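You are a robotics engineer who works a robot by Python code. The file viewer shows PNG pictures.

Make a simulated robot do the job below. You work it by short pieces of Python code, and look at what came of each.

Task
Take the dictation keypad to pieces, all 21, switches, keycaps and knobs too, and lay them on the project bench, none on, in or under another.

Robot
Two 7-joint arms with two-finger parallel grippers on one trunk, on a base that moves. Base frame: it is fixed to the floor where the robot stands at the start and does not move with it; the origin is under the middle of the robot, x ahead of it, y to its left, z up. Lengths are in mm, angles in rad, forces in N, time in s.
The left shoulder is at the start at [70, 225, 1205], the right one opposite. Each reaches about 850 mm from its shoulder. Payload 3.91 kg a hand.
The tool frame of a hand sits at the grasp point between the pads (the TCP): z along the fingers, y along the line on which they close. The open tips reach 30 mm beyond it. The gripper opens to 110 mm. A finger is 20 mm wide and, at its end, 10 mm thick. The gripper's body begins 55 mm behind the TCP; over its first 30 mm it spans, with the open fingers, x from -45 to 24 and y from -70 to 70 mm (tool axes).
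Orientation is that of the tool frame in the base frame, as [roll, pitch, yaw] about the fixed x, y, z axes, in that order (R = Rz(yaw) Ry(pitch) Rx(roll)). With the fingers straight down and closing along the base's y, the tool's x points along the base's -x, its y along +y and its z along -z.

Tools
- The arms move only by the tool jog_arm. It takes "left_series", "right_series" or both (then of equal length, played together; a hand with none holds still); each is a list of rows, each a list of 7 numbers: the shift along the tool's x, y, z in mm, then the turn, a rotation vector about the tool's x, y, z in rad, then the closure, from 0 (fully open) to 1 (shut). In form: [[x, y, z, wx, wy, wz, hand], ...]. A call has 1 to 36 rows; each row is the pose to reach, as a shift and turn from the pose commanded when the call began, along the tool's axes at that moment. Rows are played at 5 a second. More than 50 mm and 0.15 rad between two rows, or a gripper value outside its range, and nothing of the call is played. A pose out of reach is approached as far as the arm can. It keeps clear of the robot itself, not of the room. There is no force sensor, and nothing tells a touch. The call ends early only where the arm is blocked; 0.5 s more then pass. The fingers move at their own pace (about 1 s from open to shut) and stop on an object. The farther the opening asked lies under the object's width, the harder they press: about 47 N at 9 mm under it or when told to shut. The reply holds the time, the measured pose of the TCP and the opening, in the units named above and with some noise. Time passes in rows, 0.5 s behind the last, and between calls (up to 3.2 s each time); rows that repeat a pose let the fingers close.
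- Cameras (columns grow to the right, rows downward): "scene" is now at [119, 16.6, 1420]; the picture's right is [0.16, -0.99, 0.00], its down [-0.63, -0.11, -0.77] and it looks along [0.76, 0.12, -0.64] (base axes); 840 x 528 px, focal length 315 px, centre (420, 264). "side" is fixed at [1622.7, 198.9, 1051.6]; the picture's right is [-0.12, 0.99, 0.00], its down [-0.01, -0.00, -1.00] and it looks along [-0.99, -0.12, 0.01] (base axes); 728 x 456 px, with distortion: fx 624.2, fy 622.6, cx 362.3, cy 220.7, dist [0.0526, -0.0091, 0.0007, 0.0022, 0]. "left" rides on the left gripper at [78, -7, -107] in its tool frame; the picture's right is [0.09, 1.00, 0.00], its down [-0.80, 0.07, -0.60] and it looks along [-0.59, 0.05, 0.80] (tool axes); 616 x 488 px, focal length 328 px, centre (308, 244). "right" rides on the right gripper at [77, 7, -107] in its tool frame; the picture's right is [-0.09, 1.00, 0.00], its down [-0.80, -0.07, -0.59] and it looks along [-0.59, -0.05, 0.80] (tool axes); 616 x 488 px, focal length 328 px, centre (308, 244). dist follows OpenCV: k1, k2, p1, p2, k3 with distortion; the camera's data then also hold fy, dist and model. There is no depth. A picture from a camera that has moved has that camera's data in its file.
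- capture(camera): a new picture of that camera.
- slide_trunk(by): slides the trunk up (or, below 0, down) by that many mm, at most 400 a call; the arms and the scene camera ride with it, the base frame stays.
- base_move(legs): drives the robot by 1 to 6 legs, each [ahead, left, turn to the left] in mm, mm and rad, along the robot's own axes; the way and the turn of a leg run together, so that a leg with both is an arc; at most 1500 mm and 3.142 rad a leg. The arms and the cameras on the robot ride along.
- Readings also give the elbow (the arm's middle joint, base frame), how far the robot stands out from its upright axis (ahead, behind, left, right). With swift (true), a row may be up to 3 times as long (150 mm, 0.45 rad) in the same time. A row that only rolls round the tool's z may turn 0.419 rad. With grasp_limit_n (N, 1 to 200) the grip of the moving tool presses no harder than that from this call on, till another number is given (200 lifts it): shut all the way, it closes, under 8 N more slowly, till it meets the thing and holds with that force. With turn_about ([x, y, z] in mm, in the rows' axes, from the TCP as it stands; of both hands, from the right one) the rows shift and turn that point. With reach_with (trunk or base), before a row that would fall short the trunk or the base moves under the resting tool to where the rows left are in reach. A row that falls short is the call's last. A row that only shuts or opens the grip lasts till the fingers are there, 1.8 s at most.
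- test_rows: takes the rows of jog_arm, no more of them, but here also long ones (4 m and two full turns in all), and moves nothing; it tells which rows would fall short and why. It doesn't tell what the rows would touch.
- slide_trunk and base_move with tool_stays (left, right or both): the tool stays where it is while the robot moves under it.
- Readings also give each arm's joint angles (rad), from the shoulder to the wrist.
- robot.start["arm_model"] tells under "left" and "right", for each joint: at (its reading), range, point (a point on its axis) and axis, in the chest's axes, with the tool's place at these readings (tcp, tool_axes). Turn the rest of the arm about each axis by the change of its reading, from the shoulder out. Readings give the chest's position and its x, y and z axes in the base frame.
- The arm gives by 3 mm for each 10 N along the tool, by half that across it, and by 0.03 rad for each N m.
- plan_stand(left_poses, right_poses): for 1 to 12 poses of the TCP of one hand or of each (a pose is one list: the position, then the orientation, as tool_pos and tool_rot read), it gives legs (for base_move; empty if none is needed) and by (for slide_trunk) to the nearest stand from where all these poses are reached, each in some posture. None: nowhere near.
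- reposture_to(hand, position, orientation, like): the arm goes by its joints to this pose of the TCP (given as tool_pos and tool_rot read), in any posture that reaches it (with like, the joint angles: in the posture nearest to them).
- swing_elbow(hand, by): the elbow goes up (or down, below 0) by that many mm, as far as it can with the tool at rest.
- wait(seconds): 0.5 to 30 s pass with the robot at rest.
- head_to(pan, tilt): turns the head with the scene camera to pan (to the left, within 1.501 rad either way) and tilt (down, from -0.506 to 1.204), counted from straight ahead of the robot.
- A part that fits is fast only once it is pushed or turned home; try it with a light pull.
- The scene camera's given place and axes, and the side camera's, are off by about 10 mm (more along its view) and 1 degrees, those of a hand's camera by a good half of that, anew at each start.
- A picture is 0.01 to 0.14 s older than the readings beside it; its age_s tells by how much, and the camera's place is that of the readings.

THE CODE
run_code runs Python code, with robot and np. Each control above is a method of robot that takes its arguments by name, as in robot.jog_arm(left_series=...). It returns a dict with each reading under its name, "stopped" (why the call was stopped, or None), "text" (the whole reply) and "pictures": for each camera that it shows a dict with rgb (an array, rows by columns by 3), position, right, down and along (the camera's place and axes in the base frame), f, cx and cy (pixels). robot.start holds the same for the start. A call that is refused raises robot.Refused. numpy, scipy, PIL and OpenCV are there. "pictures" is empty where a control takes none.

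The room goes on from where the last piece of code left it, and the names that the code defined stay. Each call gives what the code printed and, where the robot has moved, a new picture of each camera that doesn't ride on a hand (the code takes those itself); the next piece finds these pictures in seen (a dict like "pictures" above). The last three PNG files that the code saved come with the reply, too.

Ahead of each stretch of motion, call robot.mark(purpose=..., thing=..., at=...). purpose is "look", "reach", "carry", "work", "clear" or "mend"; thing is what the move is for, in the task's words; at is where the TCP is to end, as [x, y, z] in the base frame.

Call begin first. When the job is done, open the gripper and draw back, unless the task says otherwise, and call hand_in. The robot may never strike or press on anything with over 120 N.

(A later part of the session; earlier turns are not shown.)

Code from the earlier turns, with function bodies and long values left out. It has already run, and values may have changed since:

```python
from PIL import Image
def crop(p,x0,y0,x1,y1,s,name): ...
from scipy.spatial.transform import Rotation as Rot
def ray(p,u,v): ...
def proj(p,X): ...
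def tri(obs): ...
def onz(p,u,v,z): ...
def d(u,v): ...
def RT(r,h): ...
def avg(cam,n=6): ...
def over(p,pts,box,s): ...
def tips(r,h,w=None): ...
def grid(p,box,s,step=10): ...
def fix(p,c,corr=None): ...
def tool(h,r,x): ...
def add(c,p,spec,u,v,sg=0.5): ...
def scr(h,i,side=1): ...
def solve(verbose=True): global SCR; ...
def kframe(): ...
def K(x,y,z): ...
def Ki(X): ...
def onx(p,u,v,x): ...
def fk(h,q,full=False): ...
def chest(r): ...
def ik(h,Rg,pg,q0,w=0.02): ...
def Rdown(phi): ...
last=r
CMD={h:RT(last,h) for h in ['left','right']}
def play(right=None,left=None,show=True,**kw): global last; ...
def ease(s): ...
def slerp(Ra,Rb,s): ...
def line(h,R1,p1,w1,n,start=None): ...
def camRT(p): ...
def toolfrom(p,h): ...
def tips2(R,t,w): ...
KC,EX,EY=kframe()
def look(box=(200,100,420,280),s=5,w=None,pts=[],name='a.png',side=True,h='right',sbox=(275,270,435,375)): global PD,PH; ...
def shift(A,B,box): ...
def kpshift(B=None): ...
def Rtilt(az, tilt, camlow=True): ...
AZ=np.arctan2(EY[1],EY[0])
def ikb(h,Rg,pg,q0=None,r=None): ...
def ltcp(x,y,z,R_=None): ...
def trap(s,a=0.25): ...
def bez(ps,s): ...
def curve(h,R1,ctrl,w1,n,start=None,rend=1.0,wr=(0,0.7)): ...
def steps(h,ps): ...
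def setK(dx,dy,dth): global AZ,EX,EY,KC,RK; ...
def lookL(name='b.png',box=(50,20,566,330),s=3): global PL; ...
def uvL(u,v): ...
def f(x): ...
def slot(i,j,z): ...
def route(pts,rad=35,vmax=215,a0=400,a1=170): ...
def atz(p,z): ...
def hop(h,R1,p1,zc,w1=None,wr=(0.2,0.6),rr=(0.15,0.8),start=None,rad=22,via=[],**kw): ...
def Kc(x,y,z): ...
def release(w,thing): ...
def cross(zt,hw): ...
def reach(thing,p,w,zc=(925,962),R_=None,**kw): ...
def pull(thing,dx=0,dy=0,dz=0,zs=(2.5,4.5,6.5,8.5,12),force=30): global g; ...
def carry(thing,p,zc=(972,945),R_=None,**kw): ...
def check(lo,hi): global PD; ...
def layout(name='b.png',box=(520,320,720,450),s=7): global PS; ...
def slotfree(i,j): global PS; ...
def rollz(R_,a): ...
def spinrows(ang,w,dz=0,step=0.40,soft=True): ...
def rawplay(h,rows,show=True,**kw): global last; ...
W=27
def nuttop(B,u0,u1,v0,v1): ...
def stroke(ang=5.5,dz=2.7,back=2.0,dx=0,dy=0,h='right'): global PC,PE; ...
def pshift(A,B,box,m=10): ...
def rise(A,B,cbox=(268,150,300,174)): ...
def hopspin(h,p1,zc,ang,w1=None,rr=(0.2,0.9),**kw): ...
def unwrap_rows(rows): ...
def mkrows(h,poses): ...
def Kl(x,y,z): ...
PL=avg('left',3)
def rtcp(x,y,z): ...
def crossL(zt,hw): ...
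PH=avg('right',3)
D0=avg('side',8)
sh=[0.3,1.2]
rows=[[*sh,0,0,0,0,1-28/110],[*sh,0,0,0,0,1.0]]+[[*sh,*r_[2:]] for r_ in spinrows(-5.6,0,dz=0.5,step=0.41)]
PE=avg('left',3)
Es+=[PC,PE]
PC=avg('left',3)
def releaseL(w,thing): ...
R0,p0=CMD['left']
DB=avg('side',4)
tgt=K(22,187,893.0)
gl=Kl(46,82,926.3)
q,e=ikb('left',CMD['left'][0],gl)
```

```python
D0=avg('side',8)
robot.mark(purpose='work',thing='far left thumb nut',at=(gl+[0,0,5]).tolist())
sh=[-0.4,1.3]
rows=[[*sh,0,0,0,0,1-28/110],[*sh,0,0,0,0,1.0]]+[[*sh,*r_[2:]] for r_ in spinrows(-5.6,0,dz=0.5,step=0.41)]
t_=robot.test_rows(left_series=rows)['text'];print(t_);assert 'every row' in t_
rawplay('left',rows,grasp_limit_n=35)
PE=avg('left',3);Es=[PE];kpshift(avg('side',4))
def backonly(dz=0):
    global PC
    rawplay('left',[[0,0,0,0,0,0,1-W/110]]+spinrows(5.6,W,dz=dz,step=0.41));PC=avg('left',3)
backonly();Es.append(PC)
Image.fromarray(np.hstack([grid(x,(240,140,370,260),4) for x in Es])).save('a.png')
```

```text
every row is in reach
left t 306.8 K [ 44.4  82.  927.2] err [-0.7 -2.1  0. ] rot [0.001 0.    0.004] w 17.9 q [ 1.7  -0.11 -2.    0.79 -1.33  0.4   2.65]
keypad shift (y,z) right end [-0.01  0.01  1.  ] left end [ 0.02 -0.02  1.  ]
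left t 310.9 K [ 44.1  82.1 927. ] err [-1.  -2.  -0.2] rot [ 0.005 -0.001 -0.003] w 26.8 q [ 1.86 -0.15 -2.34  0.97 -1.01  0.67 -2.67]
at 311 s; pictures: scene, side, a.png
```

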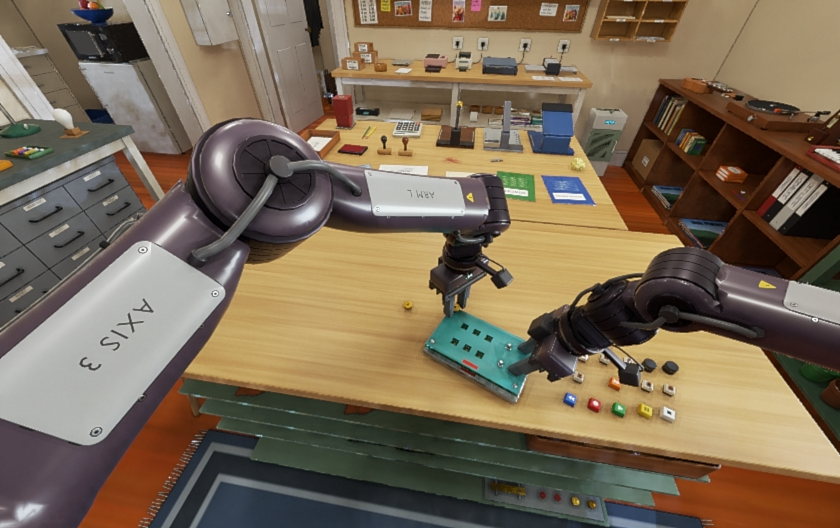

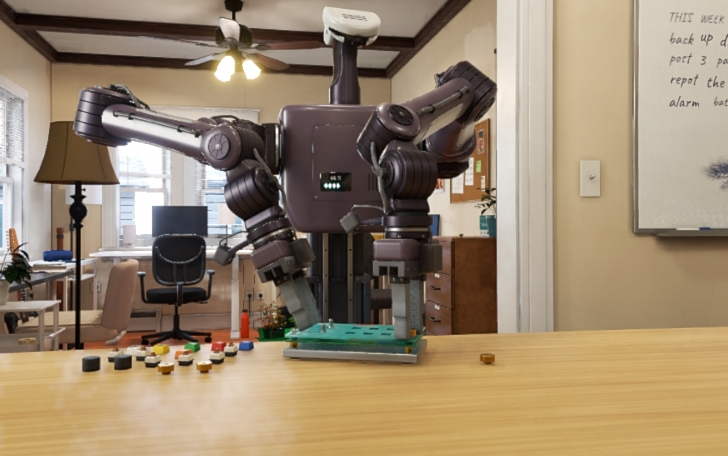

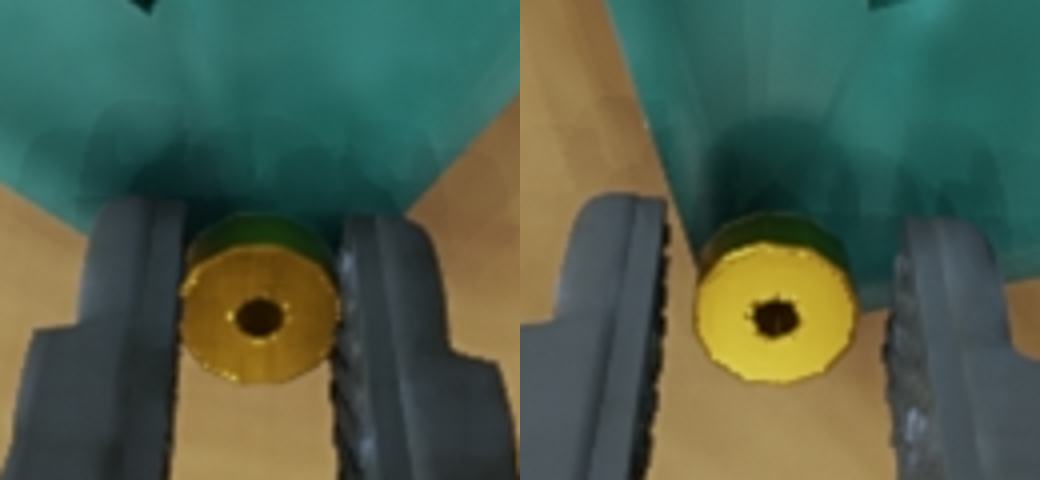

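```python
for k in range(3):
    rawplay('left',[[0,0,0,0,0,0,1.0]]+spinrows(-5.6,0,dz=0.45,step=0.41));kpshift(avg('side',4))
    backonly()
print(toolfrom(PC,'left')[1][2])
rawplay('left',[[0,0,0,0,0,0,1.0]]+spinrows(-4.0,0,dz=3.0,step=0.41))
look(s=4,h='left');DB=avg('side',6);kpshift(DB)
Image.fromarray(np.hstack([grid(x,(382,305,432,350),11) for x in (D0,DB)])).save('b.png')
```

```text
left t 315.4 K [ 44.3  82.2 927.5] err [-0.8 -1.9 -0.1] rot [0.005 0.    0.003] w 17.7 q [ 1.71 -0.12 -2.02  0.8  -1.33  0.42  2.66]
keypad shift (y,z) right end [0.43 0.21 0.99] left end [0.28 0.11 0.97]
left t 319.5 K [ 44.1  82.5 926.8] err [-1.  -1.6 -0.9] rot [ 0.     0.001 -0.005] w 26.5 q [ 1.87 -0.15 -2.35  0.97 -0.99  0.68 -2.66]
left t 324.2 K [ 44.4  82.5 927.6] err [-0.7 -1.6 -0.5] rot [-0.001  0.002  0.009] w 17.6 q [ 1.72 -0.11 -2.03  0.82 -1.31  0.43  2.68]
keypad shift (y,z) right end [0.06 0.06 1.  ] left end [0.28 0.13 0.98]
left t 328.5 K [ 44.7  82.8 927.7] err [-0.4 -1.3 -0.4] rot [ 0.005  0.007 -0.   ] w 26.5 q [ 1.85 -0.16 -2.33  0.95 -1.03  0.68 -2.7 ]
left t 333.3 K [ 45.2  82.2 928.2] err [ 0.1 -1.9 -0.4] rot [-0.002 -0.001  0.001] w 17.6 q [ 1.7  -0.1  -1.99  0.8  -1.34  0.39  2.64]
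keypad shift (y,z) right end [0.13 0.05 0.99] left end [0.26 0.19 0.98]
left t 337.4 K [ 44.8  82.7 928.2] err [-0.3 -1.4 -0.4] rot [ 0.007  0.001 -0.005] w 26.8 q [ 1.86 -0.15 -2.33  0.96 -1.03  0.67 -2.69]
929.3918059338041
left t 341.0 K [ 43.3  83.4 930.3] err [-1.8 -0.7 -1.3] rot [0.    0.002 0.002] w 17.7 q [ 1.74 -0.12 -2.08  0.83 -1.28  0.48  1.1 ]
cam pose K [ 45.5  83.1 929.3] err [ 0.4 -1.  -2.2]
keypad shift (y,z) right end [ 0.78 -0.02  0.99] left end [0.44 0.22 0.98]
at 341 s; pictures: scene, side, a.png, b.png
```

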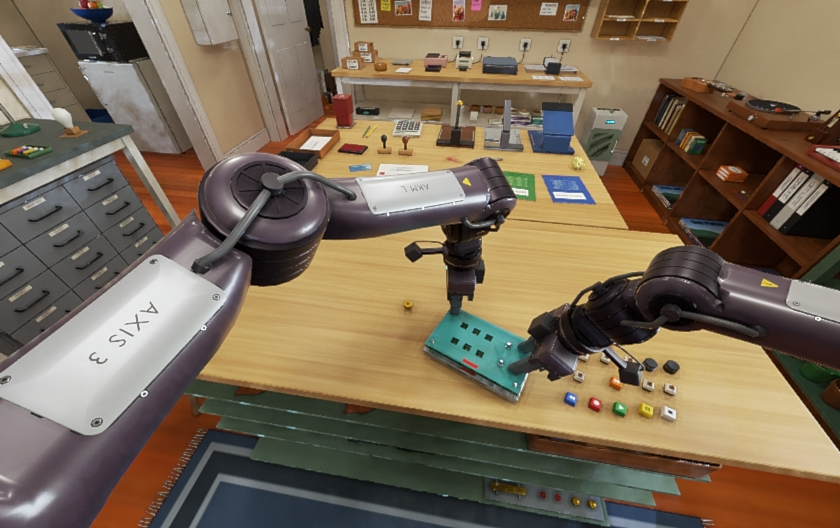

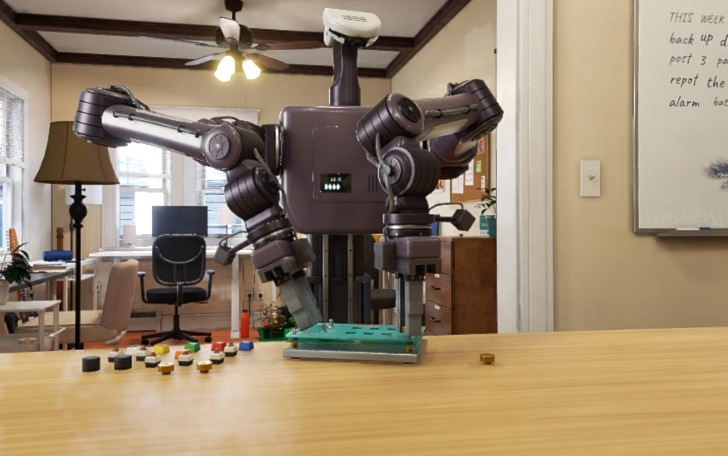

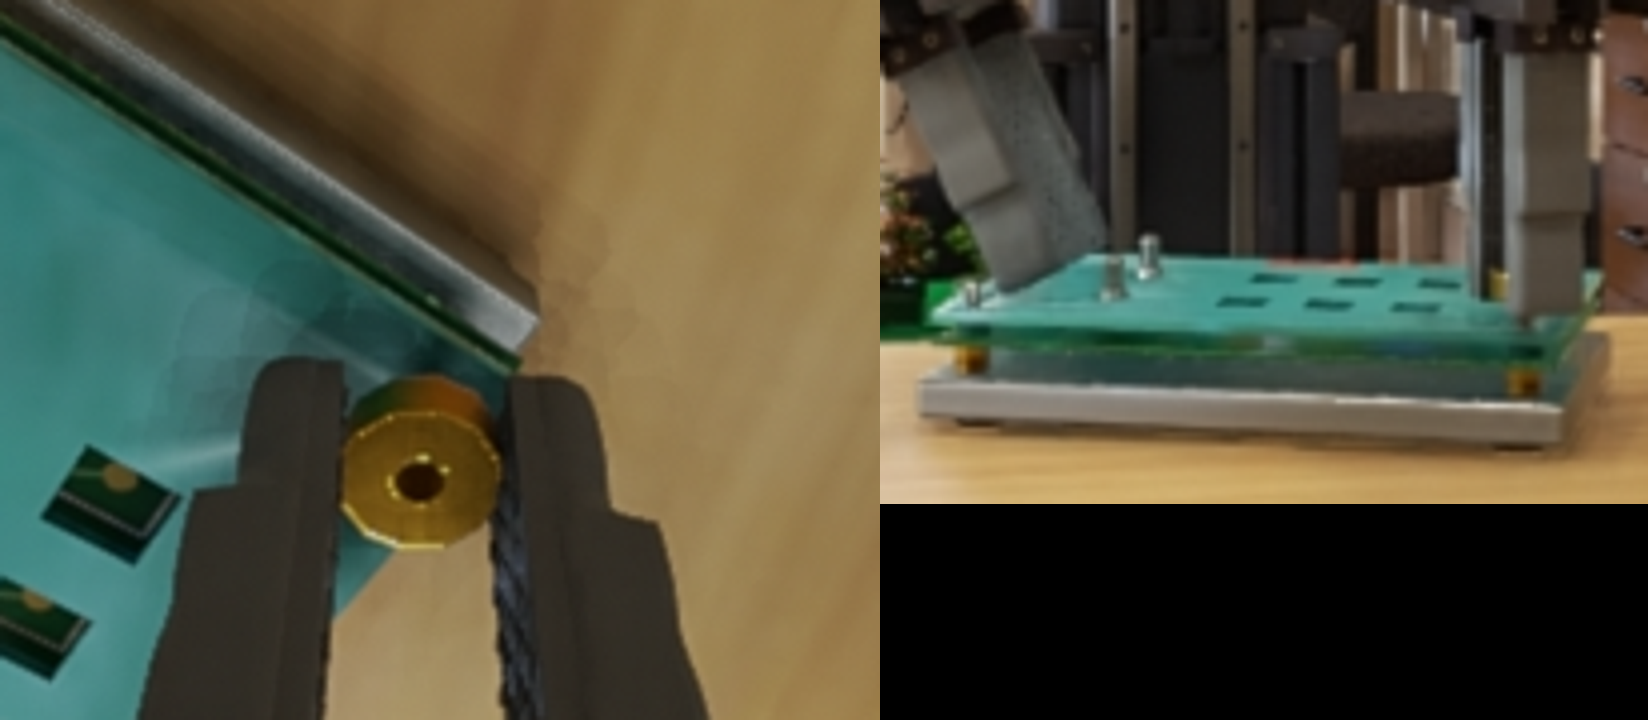

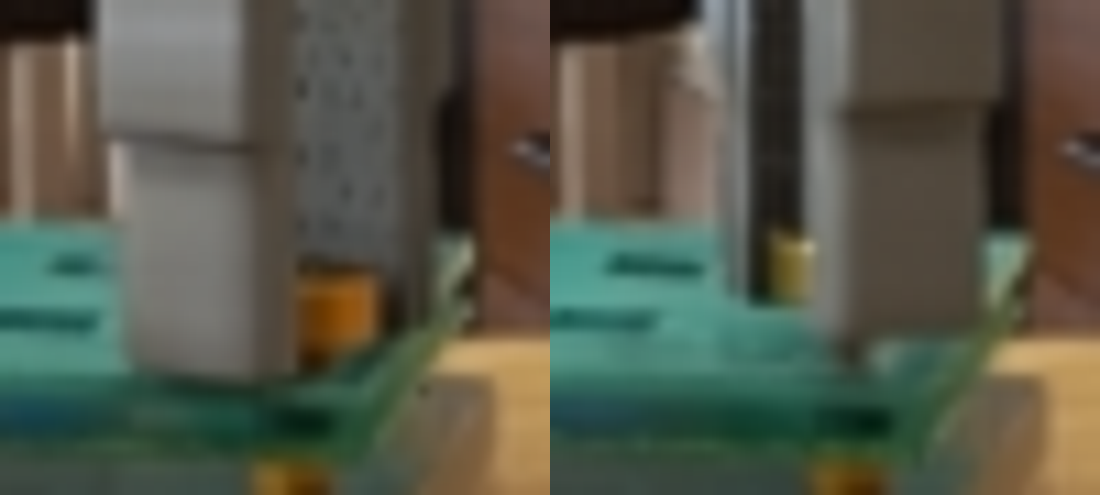

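```python
R0,p0=CMD['left']
robot.mark(purpose='work',thing='far left thumb nut',at=(p0+[0,0,8]).tolist())
rawplay('left',[[0,0,-z,0,0,0,1.0] for z in (2,5,8)])
DB=avg('side',4);kpshift(DB)
assert abs(shift(D0,DB,(398,347,430,367))[1])<0.8 and last['left_width']>16
setK(0,0.5,0)
RLV=Rtilt(AZ,0);RLS=Rtilt(AZ,np.radians(2));RRS=Rtilt(AZ+np.pi,np.radians(2))
def edge(R_,x,y,z):return K(x,y,z)-R_@np.array([-10,0,30])   # inner lower corner line of the fingertips
tgt=K(22,142,892.6)
Lp=hop('left',RLV,tgt,(958,945),rr=(0.1,0.85),vmax=130)
BIAS=np.array([-0.9,1.0,1.0]);RB=EX*BIAS[0]+EY*BIAS[1]+[0,0,BIAS[2]]
pr=edge(RRS,0.5,-92-8,889.0)-RB
Rp=hop('right',RRS,pr,(940,940),w1=60,wr=(0.3,0.5),rr=(0.15,0.75),rad=12,vmax=60,a0=150,a1=70)
n=max(len(Lp),len(Rp));Lp+=[Lp[-1]]*(n-len(Lp));Rp+=[Rp[-1]]*(n-len(Rp))
print(steps('left',Lp),steps('right',Rp))
for R_,p_,w in Rp:print(Ki(p_+R_@np.array([-10,0,30])).round(1),Ki(p_+R_@np.array([10,0,30])).round(1))
```

```text
left t 341.9 K [ 44.3  83.2 937.1] err [-0.8 -0.9 -2.5] rot [0.001 0.001 0.001] w 17.7 q [ 1.76 -0.11 -2.07  0.84 -1.3   0.48  1.09]
keypad shift (y,z) right end [0.81 0.01 0.99] left end [0.51 0.23 0.98]
[23.089  0.118] [11.081  0.099]
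[  1.2 -60.2 898.2] [  1.2 -78.3 889.8]
[  1.2 -60.6 905.9] [  1.2 -78.8 897.7]
[  1.2 -68.2 913.2] [  1.2 -87.  906.6]
[  1.3 -81.7 913.2] [   1.3 -101.1  908.4]
[  1.4 -94.5 908.4] [   1.4 -114.3  905.6]
[   1.4 -100.4  899.6] [   1.4 -120.3  898.5]
[   1.4 -101.   893.1] [   1.4 -121.   892.4]
[   1.4 -101.   889.3] [   1.4 -121.   888.6]
[   1.4 -101.   888. ] [   1.4 -121.   887.3]
at 342 s; pictures: scene, side
```

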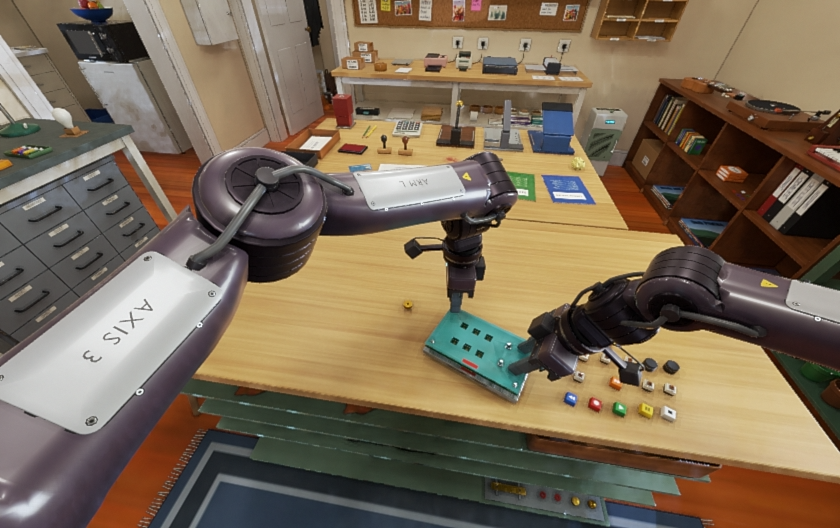

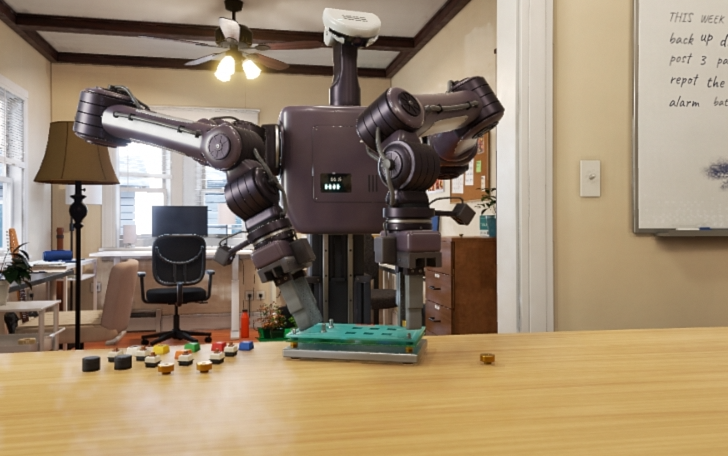

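```python
robot.mark(purpose='carry',thing='far left thumb nut',at=tgt.tolist())
play(left=Lp,right=Rp)
look(s=4,h='left',sbox=(380,290,540,395),name='c.png')
releaseL(28,'far left thumb nut')
LB=np.array([-0.4,-1.3,-0.8]);LBv=EX*LB[0]+EY*LB[1]+[0,0,LB[2]]
pl=edge(RLS,0,92+8,889.0)-LBv
Lp=hop('left',RLS,pl,(928,928),w1=60,wr=(0.35,0.55),rr=(0.3,0.9),rad=14,vmax=70,a0=200,a1=70)
print(np.array([Ki(p[1]) for p in Lp]).round(0).T)
robot.mark(purpose='reach',thing='switch plate',at=pl.tolist())
play(left=Lp)
def both(name='a.png',box=(150,90,470,290),s=2.6):
    global PL,PH
    PL=avg('left',3);PH=avg('right',3)
    for h,p,R_ in(('left',PL,RLS),('right',PH,RRS)):
        Rm,tm=toolfrom(p,h);Rr_,tr=RT(last,h);print(h,'inner tip edge cam',Ki(tm+Rm@np.array([-10,0,30])).round(1),'reading',Ki(tr+Rr_@np.array([-10,0,30])).round(1))
    a=np.array(grid(PL,box,s));a=(255*(a/255)**0.7).astype(np.uint8)
    Image.fromarray(np.hstack([a,grid(PH,box,s)])).save(name)
both();PD=avg('side',6);grid(PD,(255,290,455,380),8).save('b.png')
```

```text
right t 344.6 K [  -1.  -111.4  917.8] err [-2.4  0.6  0.2] rot [ 0.001  0.001 -0.003] w 59.7 q [ 1.82  0.68 -1.99  1.81 -1.23  0.13  1.53]
left t 344.6 K [ 21.6 140.7 892.2] err [-0.4 -1.3 -0.4] rot [0.002 0.001 0.003] w 17.7 q [ 1.75  0.05 -2.18  1.03 -1.12  0.45  0.62]
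cam pose K [ 21.1 140.3 893.5] err [-0.9 -1.7  0.9]
[[ 22.  22.  21.  16.  10.   5.   1.   0.   0.]
 [142. 142. 141. 134. 125. 118. 114. 112. 112.]
 [896. 907. 919. 927. 928. 927. 924. 921. 919.]]
left t 347.5 K [ -0.9 111.5 920.3] err [-1.3 -0.8  0.9] rot [0.    0.003 0.006] w 59.7 q [ 1.8   0.12 -2.09  1.21 -1.16  0.41  0.7 ]
left inner tip edge cam [ -0.7 101.4 889. ] reading [ -0.9 100.5 890.7]
right inner tip edge cam [  0.9 -99.1 888.5] reading [  -0.9 -100.5  888. ]
at 348 s; pictures: scene, side, c.png, a.png, b.png
```

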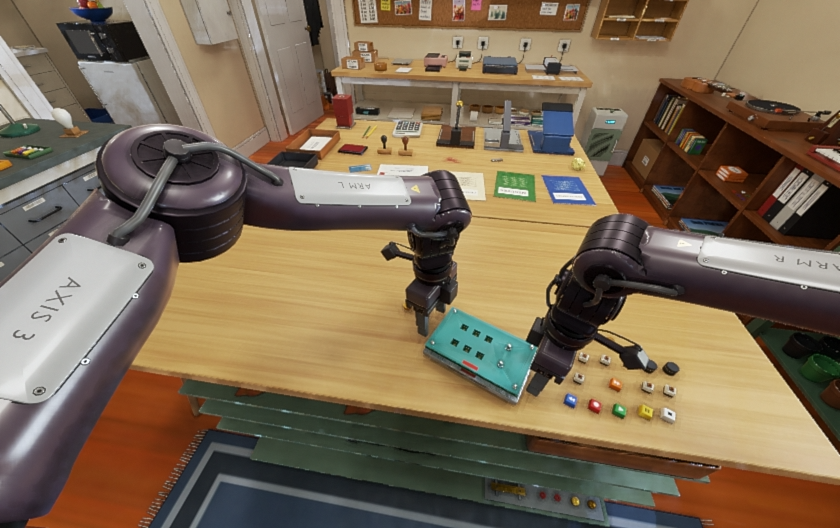

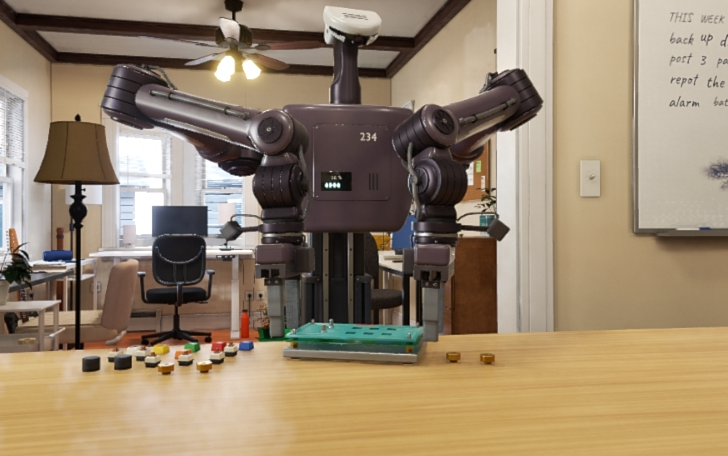

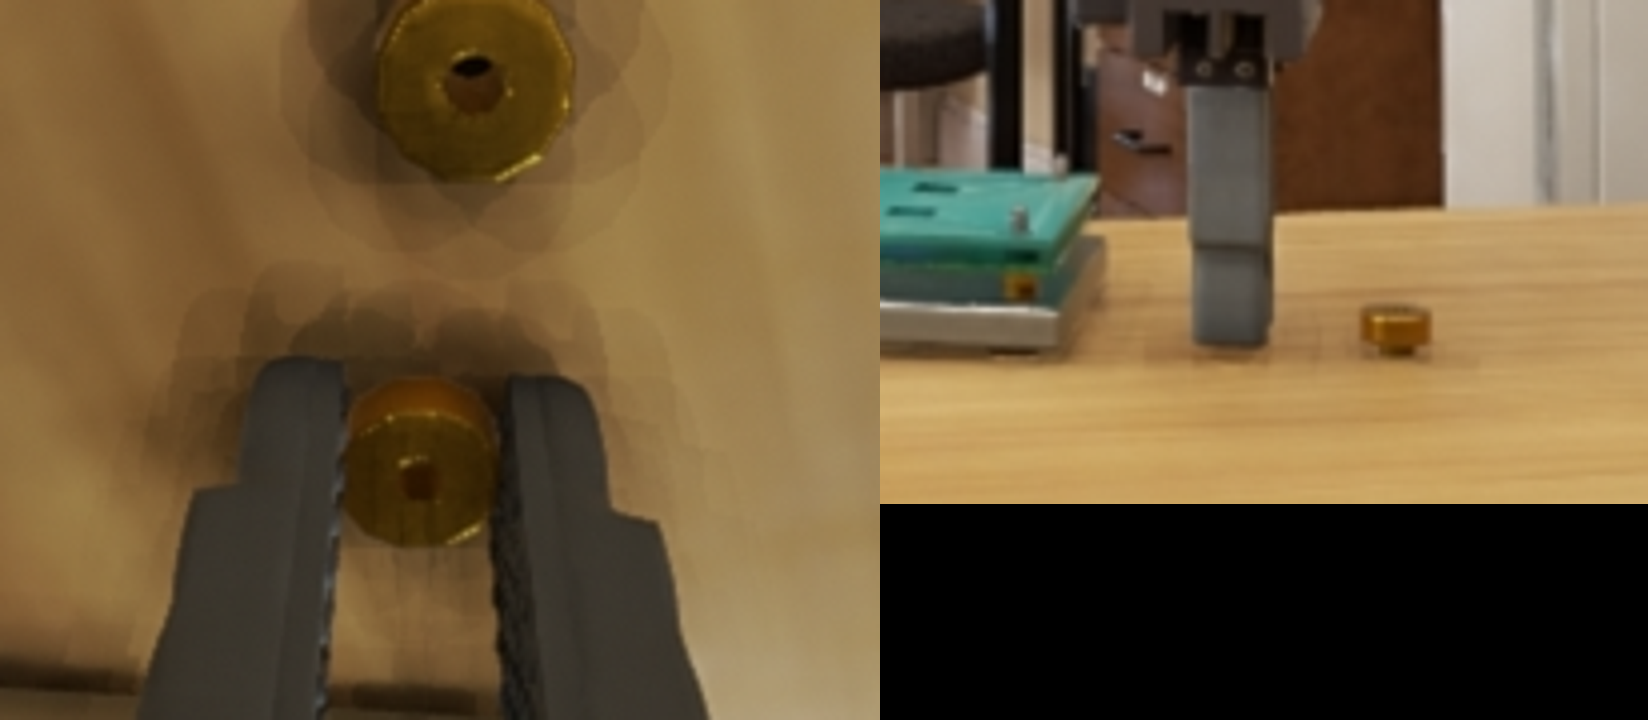

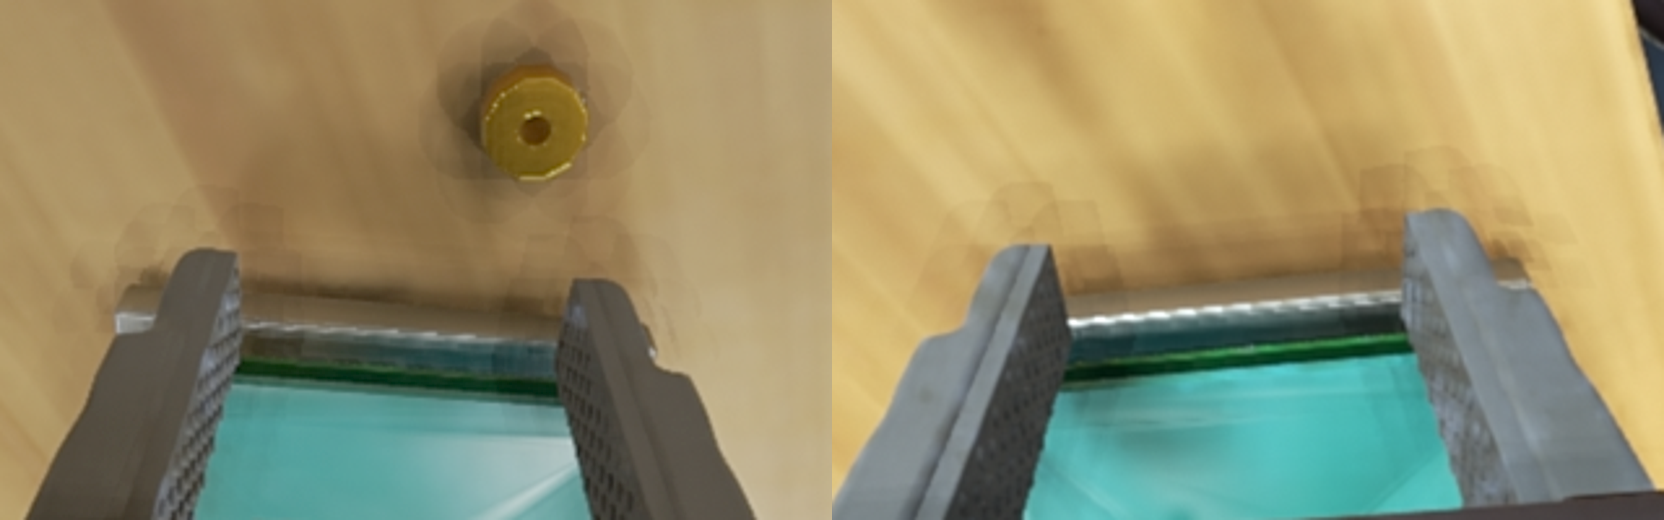

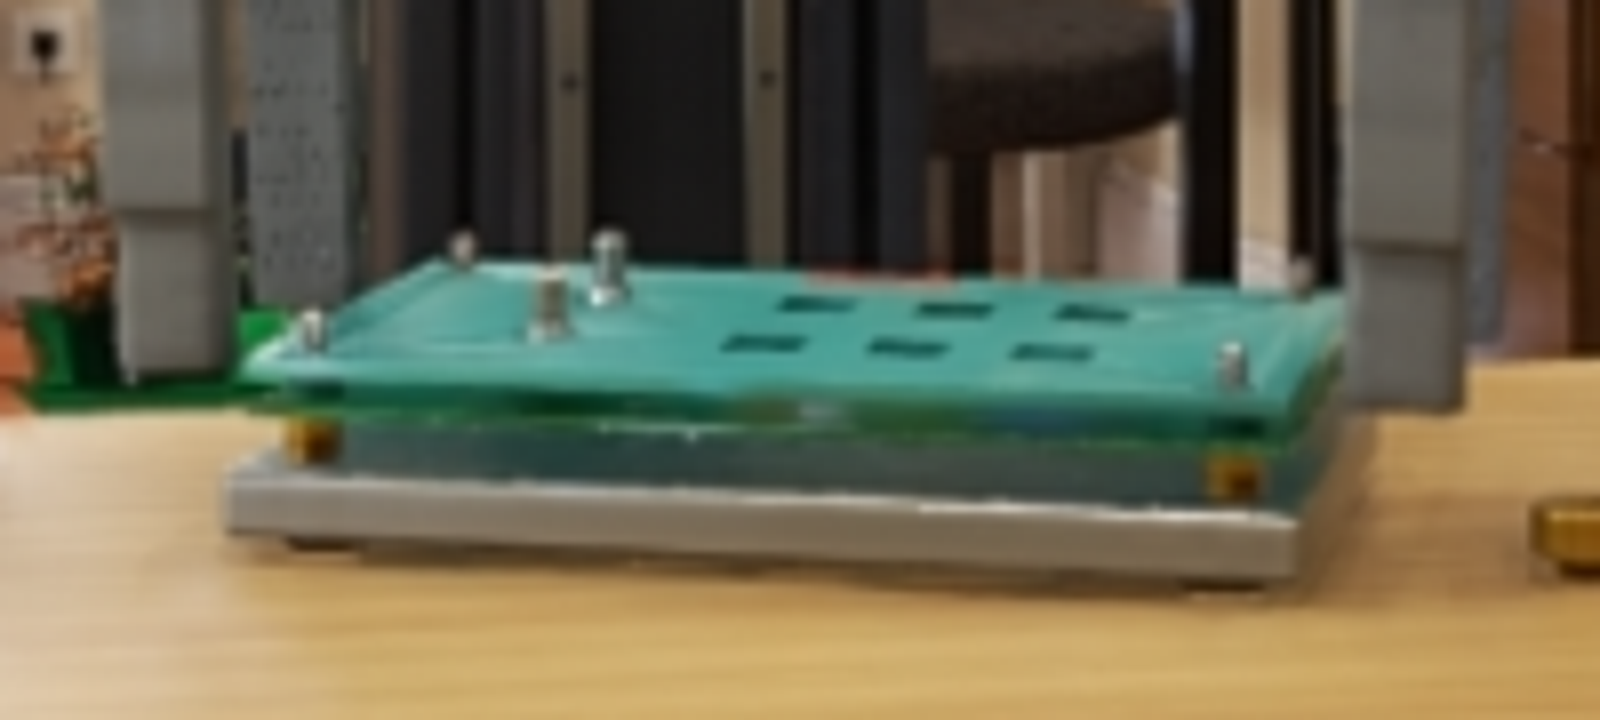

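```python
def edgepts(p,h,y,z):
    return [K(x,y,z) for x in (-20,0,20)]
ims=[]
for h,p,sg in(('left',PL,1),('right',PH,-1)):
    pf=fix(p,h);q=dict(pf);q['rgb']=(255*(p['rgb']/255)**0.75).astype(np.uint8)
    ims.append(np.array(over(q,edgepts(p,h,92*sg,893.5)+edgepts(p,h,92*sg,885.5)+edgepts(p,h,94*sg,873.5),(225,190,385,260),9)))
Image.fromarray(np.vstack(ims)).save('a.png')
Df=fix(PD,'side')
for n,u,v,x in [('R tip',225,378,42),('L tip',1350,410,42),('plate top R',243,367,56),('plate top L',1287,399,56)]:print(n,onx(Df,255+u/8,290+v/8,x))
```

```text
R tip [  42.    -100.073  885.526]
L tip [ 42.    100.992 886.993]
plate top R [ 56.    -91.703 890.117]
plate top L [ 56.     92.191 890.967]
at 348 s; pictures: a.png
```

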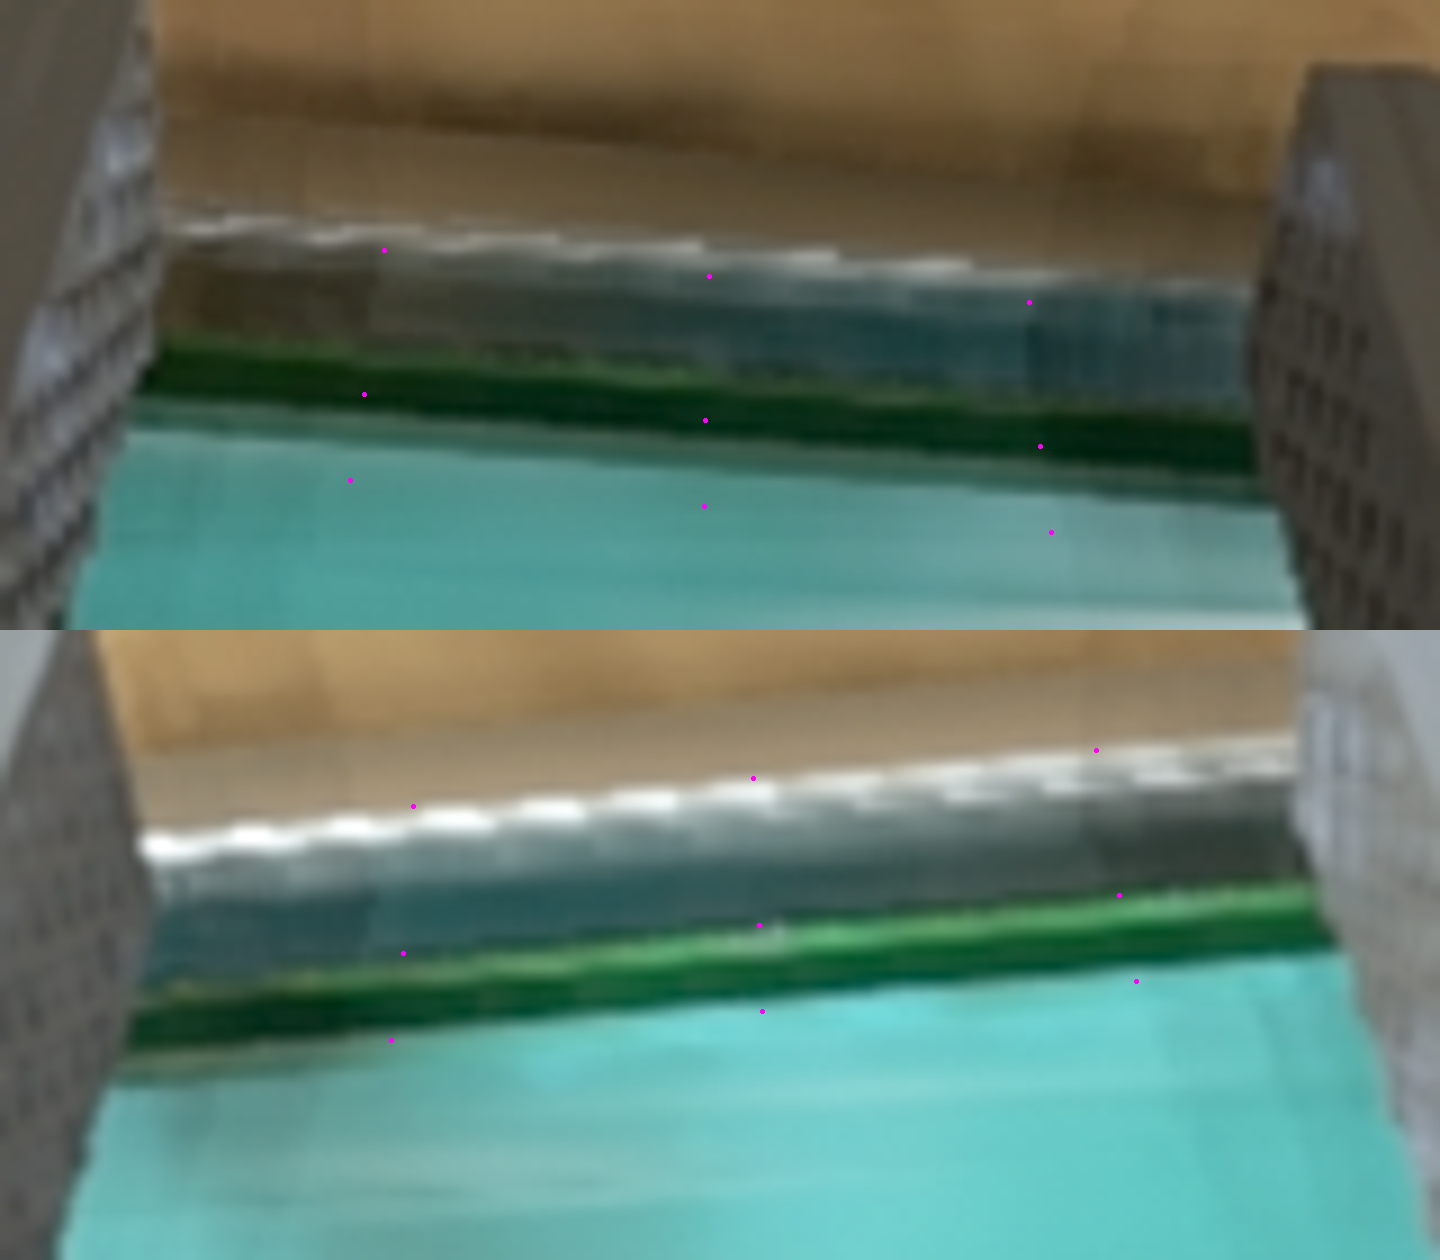

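```python
Rz=lambda a:Rot.from_rotvec([0,0,a]).as_matrix()
setK(0.3,0,0.018)
RLS=Rz(0.012)@RLS;RRS=Rz(0.020)@RRS
pl0=CMD['left'][1]-EX*0.8-[0,0,0.6];pr0=CMD['right'][1]+EX*1.6
D0=avg('side',8)
SQ=8.2+3.2
def two(seq):
    return dict(left=[(RLS,pl0-EY*s+np.array(d,float),60) for s,d in seq],right=[(RRS,pr0+EY*s+np.array(d,float),60) for s,d in seq])
robot.mark(purpose='work',thing='switch plate',at=(pl0-EY*SQ+[0,0,6]).tolist())
play(**two([(s,[0,0,0]) for s in (2.5,5.5,8,9.5,10.6,SQ)]+[(SQ,[0,0,z]) for z in (0.5,2,4,6)]))
both();PD=avg('side',6);grid(PD,(255,290,455,380),8).save('b.png');print(shift(D0,PD,(280,349,305,362)),shift(D0,PD,(398,353,430,367)))
```

```text
right t 349.8 K [   0.8 -102.9  923.3] err [ 0.1 -2.3 -0.3] rot [-0.009  0.002 -0.004] w 59.6 q [ 1.82  0.64 -1.98  1.78 -1.25  0.14  1.52]
left t 349.8 K [  0.3 103.8 922.9] err [-1.   2.9 -1.9] rot [0.011 0.004 0.002] w 59.7 q [ 1.81  0.11 -2.08  1.21 -1.18  0.4   0.73]
left inner tip edge cam [  1.3  92.7 893. ] reading [  0.1  93.1 893.1]
right inner tip edge cam [  0.9 -91.6 892.9] reading [  0.7 -92.2 893.6]
[-0.17 -0.12  0.99] [0.25 0.05 0.99]
at 350 s; pictures: scene, side, a.png, b.png
```

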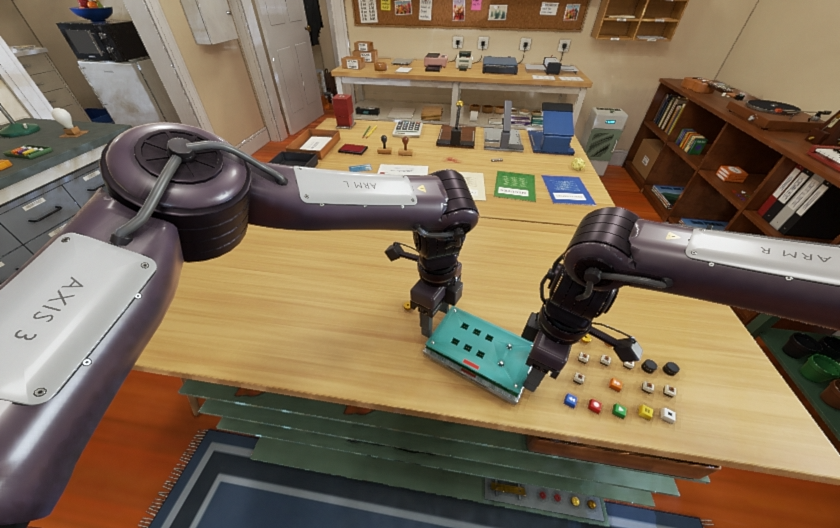

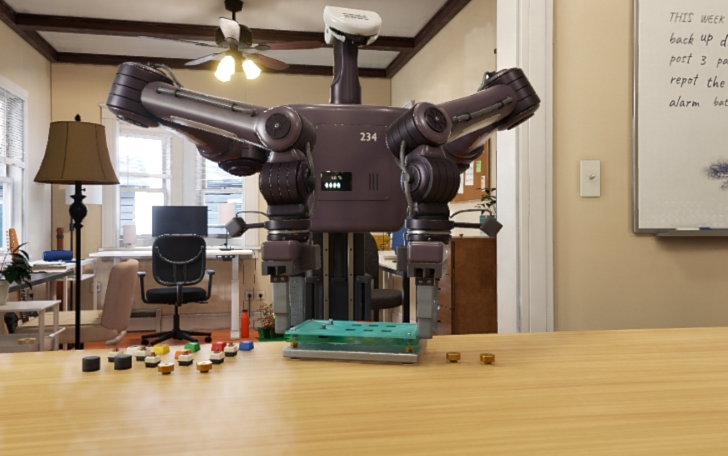

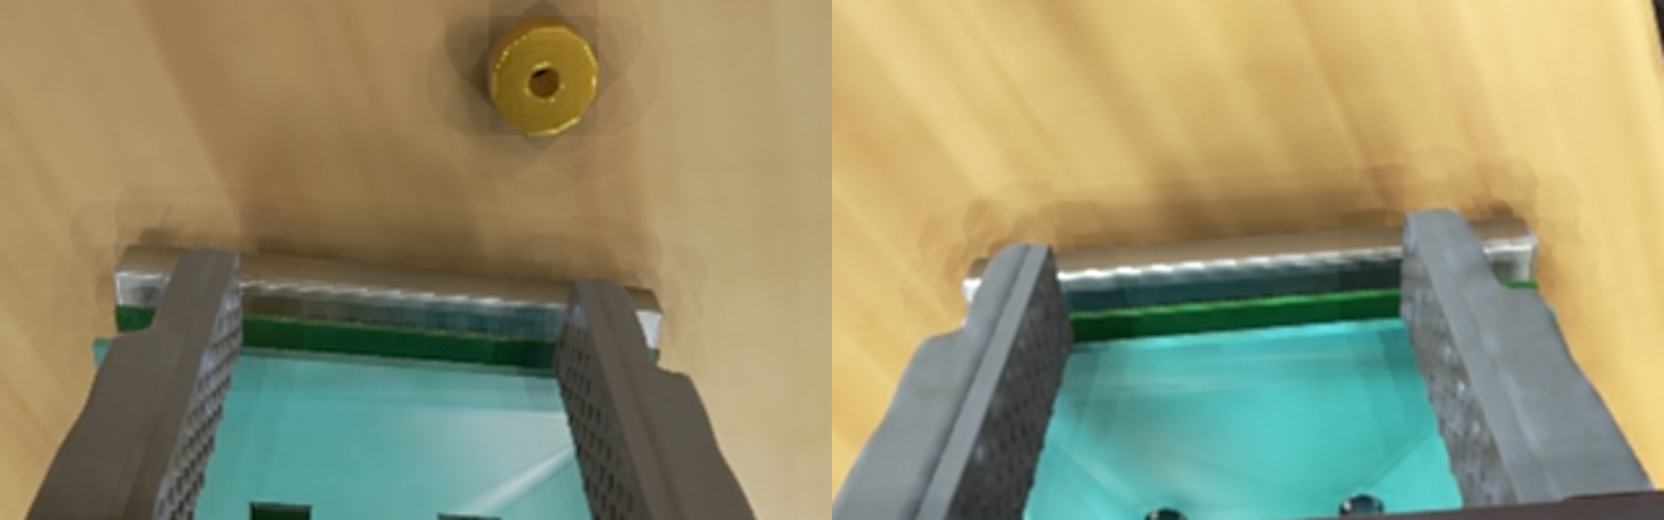

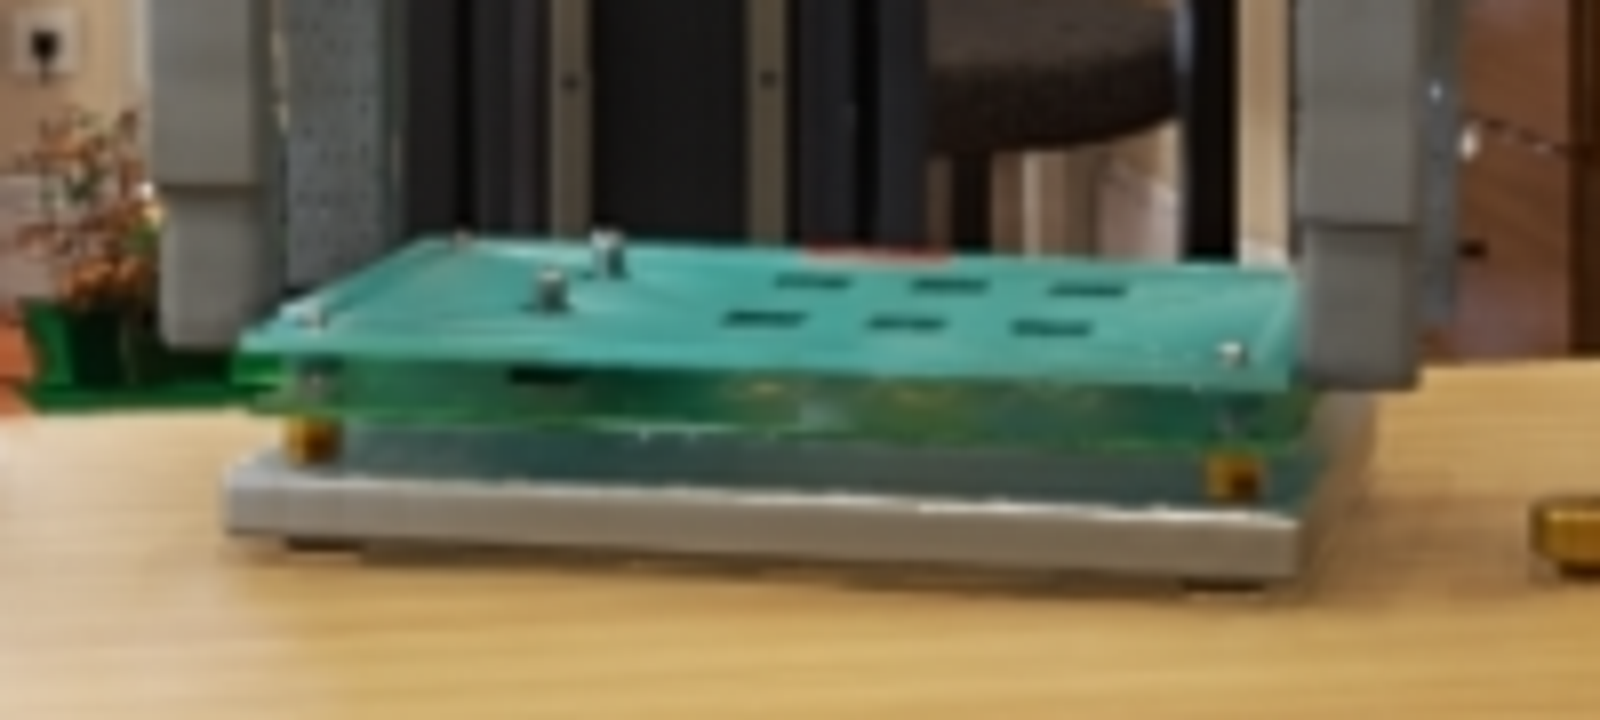

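```python
robot.mark(purpose='carry',thing='switch plate',at=(pl0-EY*SQ+[0,0,34]).tolist())
play(**two([(SQ,[0,0,z]) for z in (8,11,15,19.5,24.5,29,32.5,34)]))
both();PD=avg('side',6);grid(PD,(255,280,455,380),8).save('b.png');print(shift(D0,PD,(280,349,305,362)),shift(D0,PD,(398,353,430,367)))
DEST=-EX*75+EY*228
zend=860.3-885.5   # the bosses stood on the board at 885.5
path=route([[0,0,34],DEST*0.5+[0,0,34],DEST+[0,0,34],DEST+[0,0,zend+3]],rad=[20,25],vmax=100,a0=120,a1=70)
seq=[(SQ,p) for p in path];tw=two(seq);print(len(seq))
print(robot.test_rows(left_series=mkrows('left',tw['left']),right_series=mkrows('right',tw['right']))['text'])
print(np.array([[p@EX,p@EY,p[2]] for p in path]).round(0).T)
```

```text
right t 351.6 K [   0.3 -101.3  951. ] err [-0.3 -0.6 -0.6] rot [-0.008  0.    -0.004] w 59.5 q [ 1.95  0.63 -2.04  1.81 -1.24  0.23  1.55]
left t 351.6 K [  0.9 103.4 950.4] err [-0.4  2.5 -2.4] rot [0.012 0.006 0.002] w 59.7 q [ 1.87  0.11 -2.07  1.23 -1.21  0.46  0.73]
left inner tip edge cam [  1.  92. 921.] reading [  0.7  92.7 920.6]
right inner tip edge cam [  0.9 -91.8 920.8] reading [  0.4 -90.5 921.3]
[ 0.01 -0.2   0.98] [0.55 0.07 0.98]
20
every row is in reach
[[ -1.  -3.  -7. -12. -18. -24. -31. -37. -43. -49. -55. -61. -67. -73. -75. -75. -75. -75. -75. -75.]
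 [  3.  10.  21.  37.  55.  74.  93. 112. 130. 149. 168. 186. 205. 221. 228. 228. 228. 228. 228. 228.]
 [ 34.  34.  34.  34.  34.  34.  34.  34.  34.  34.  34.  34.  33.  26.  13.   1.  -9. -16. -21. -22.]]
at 352 s; pictures: scene, side, a.png, b.png
```

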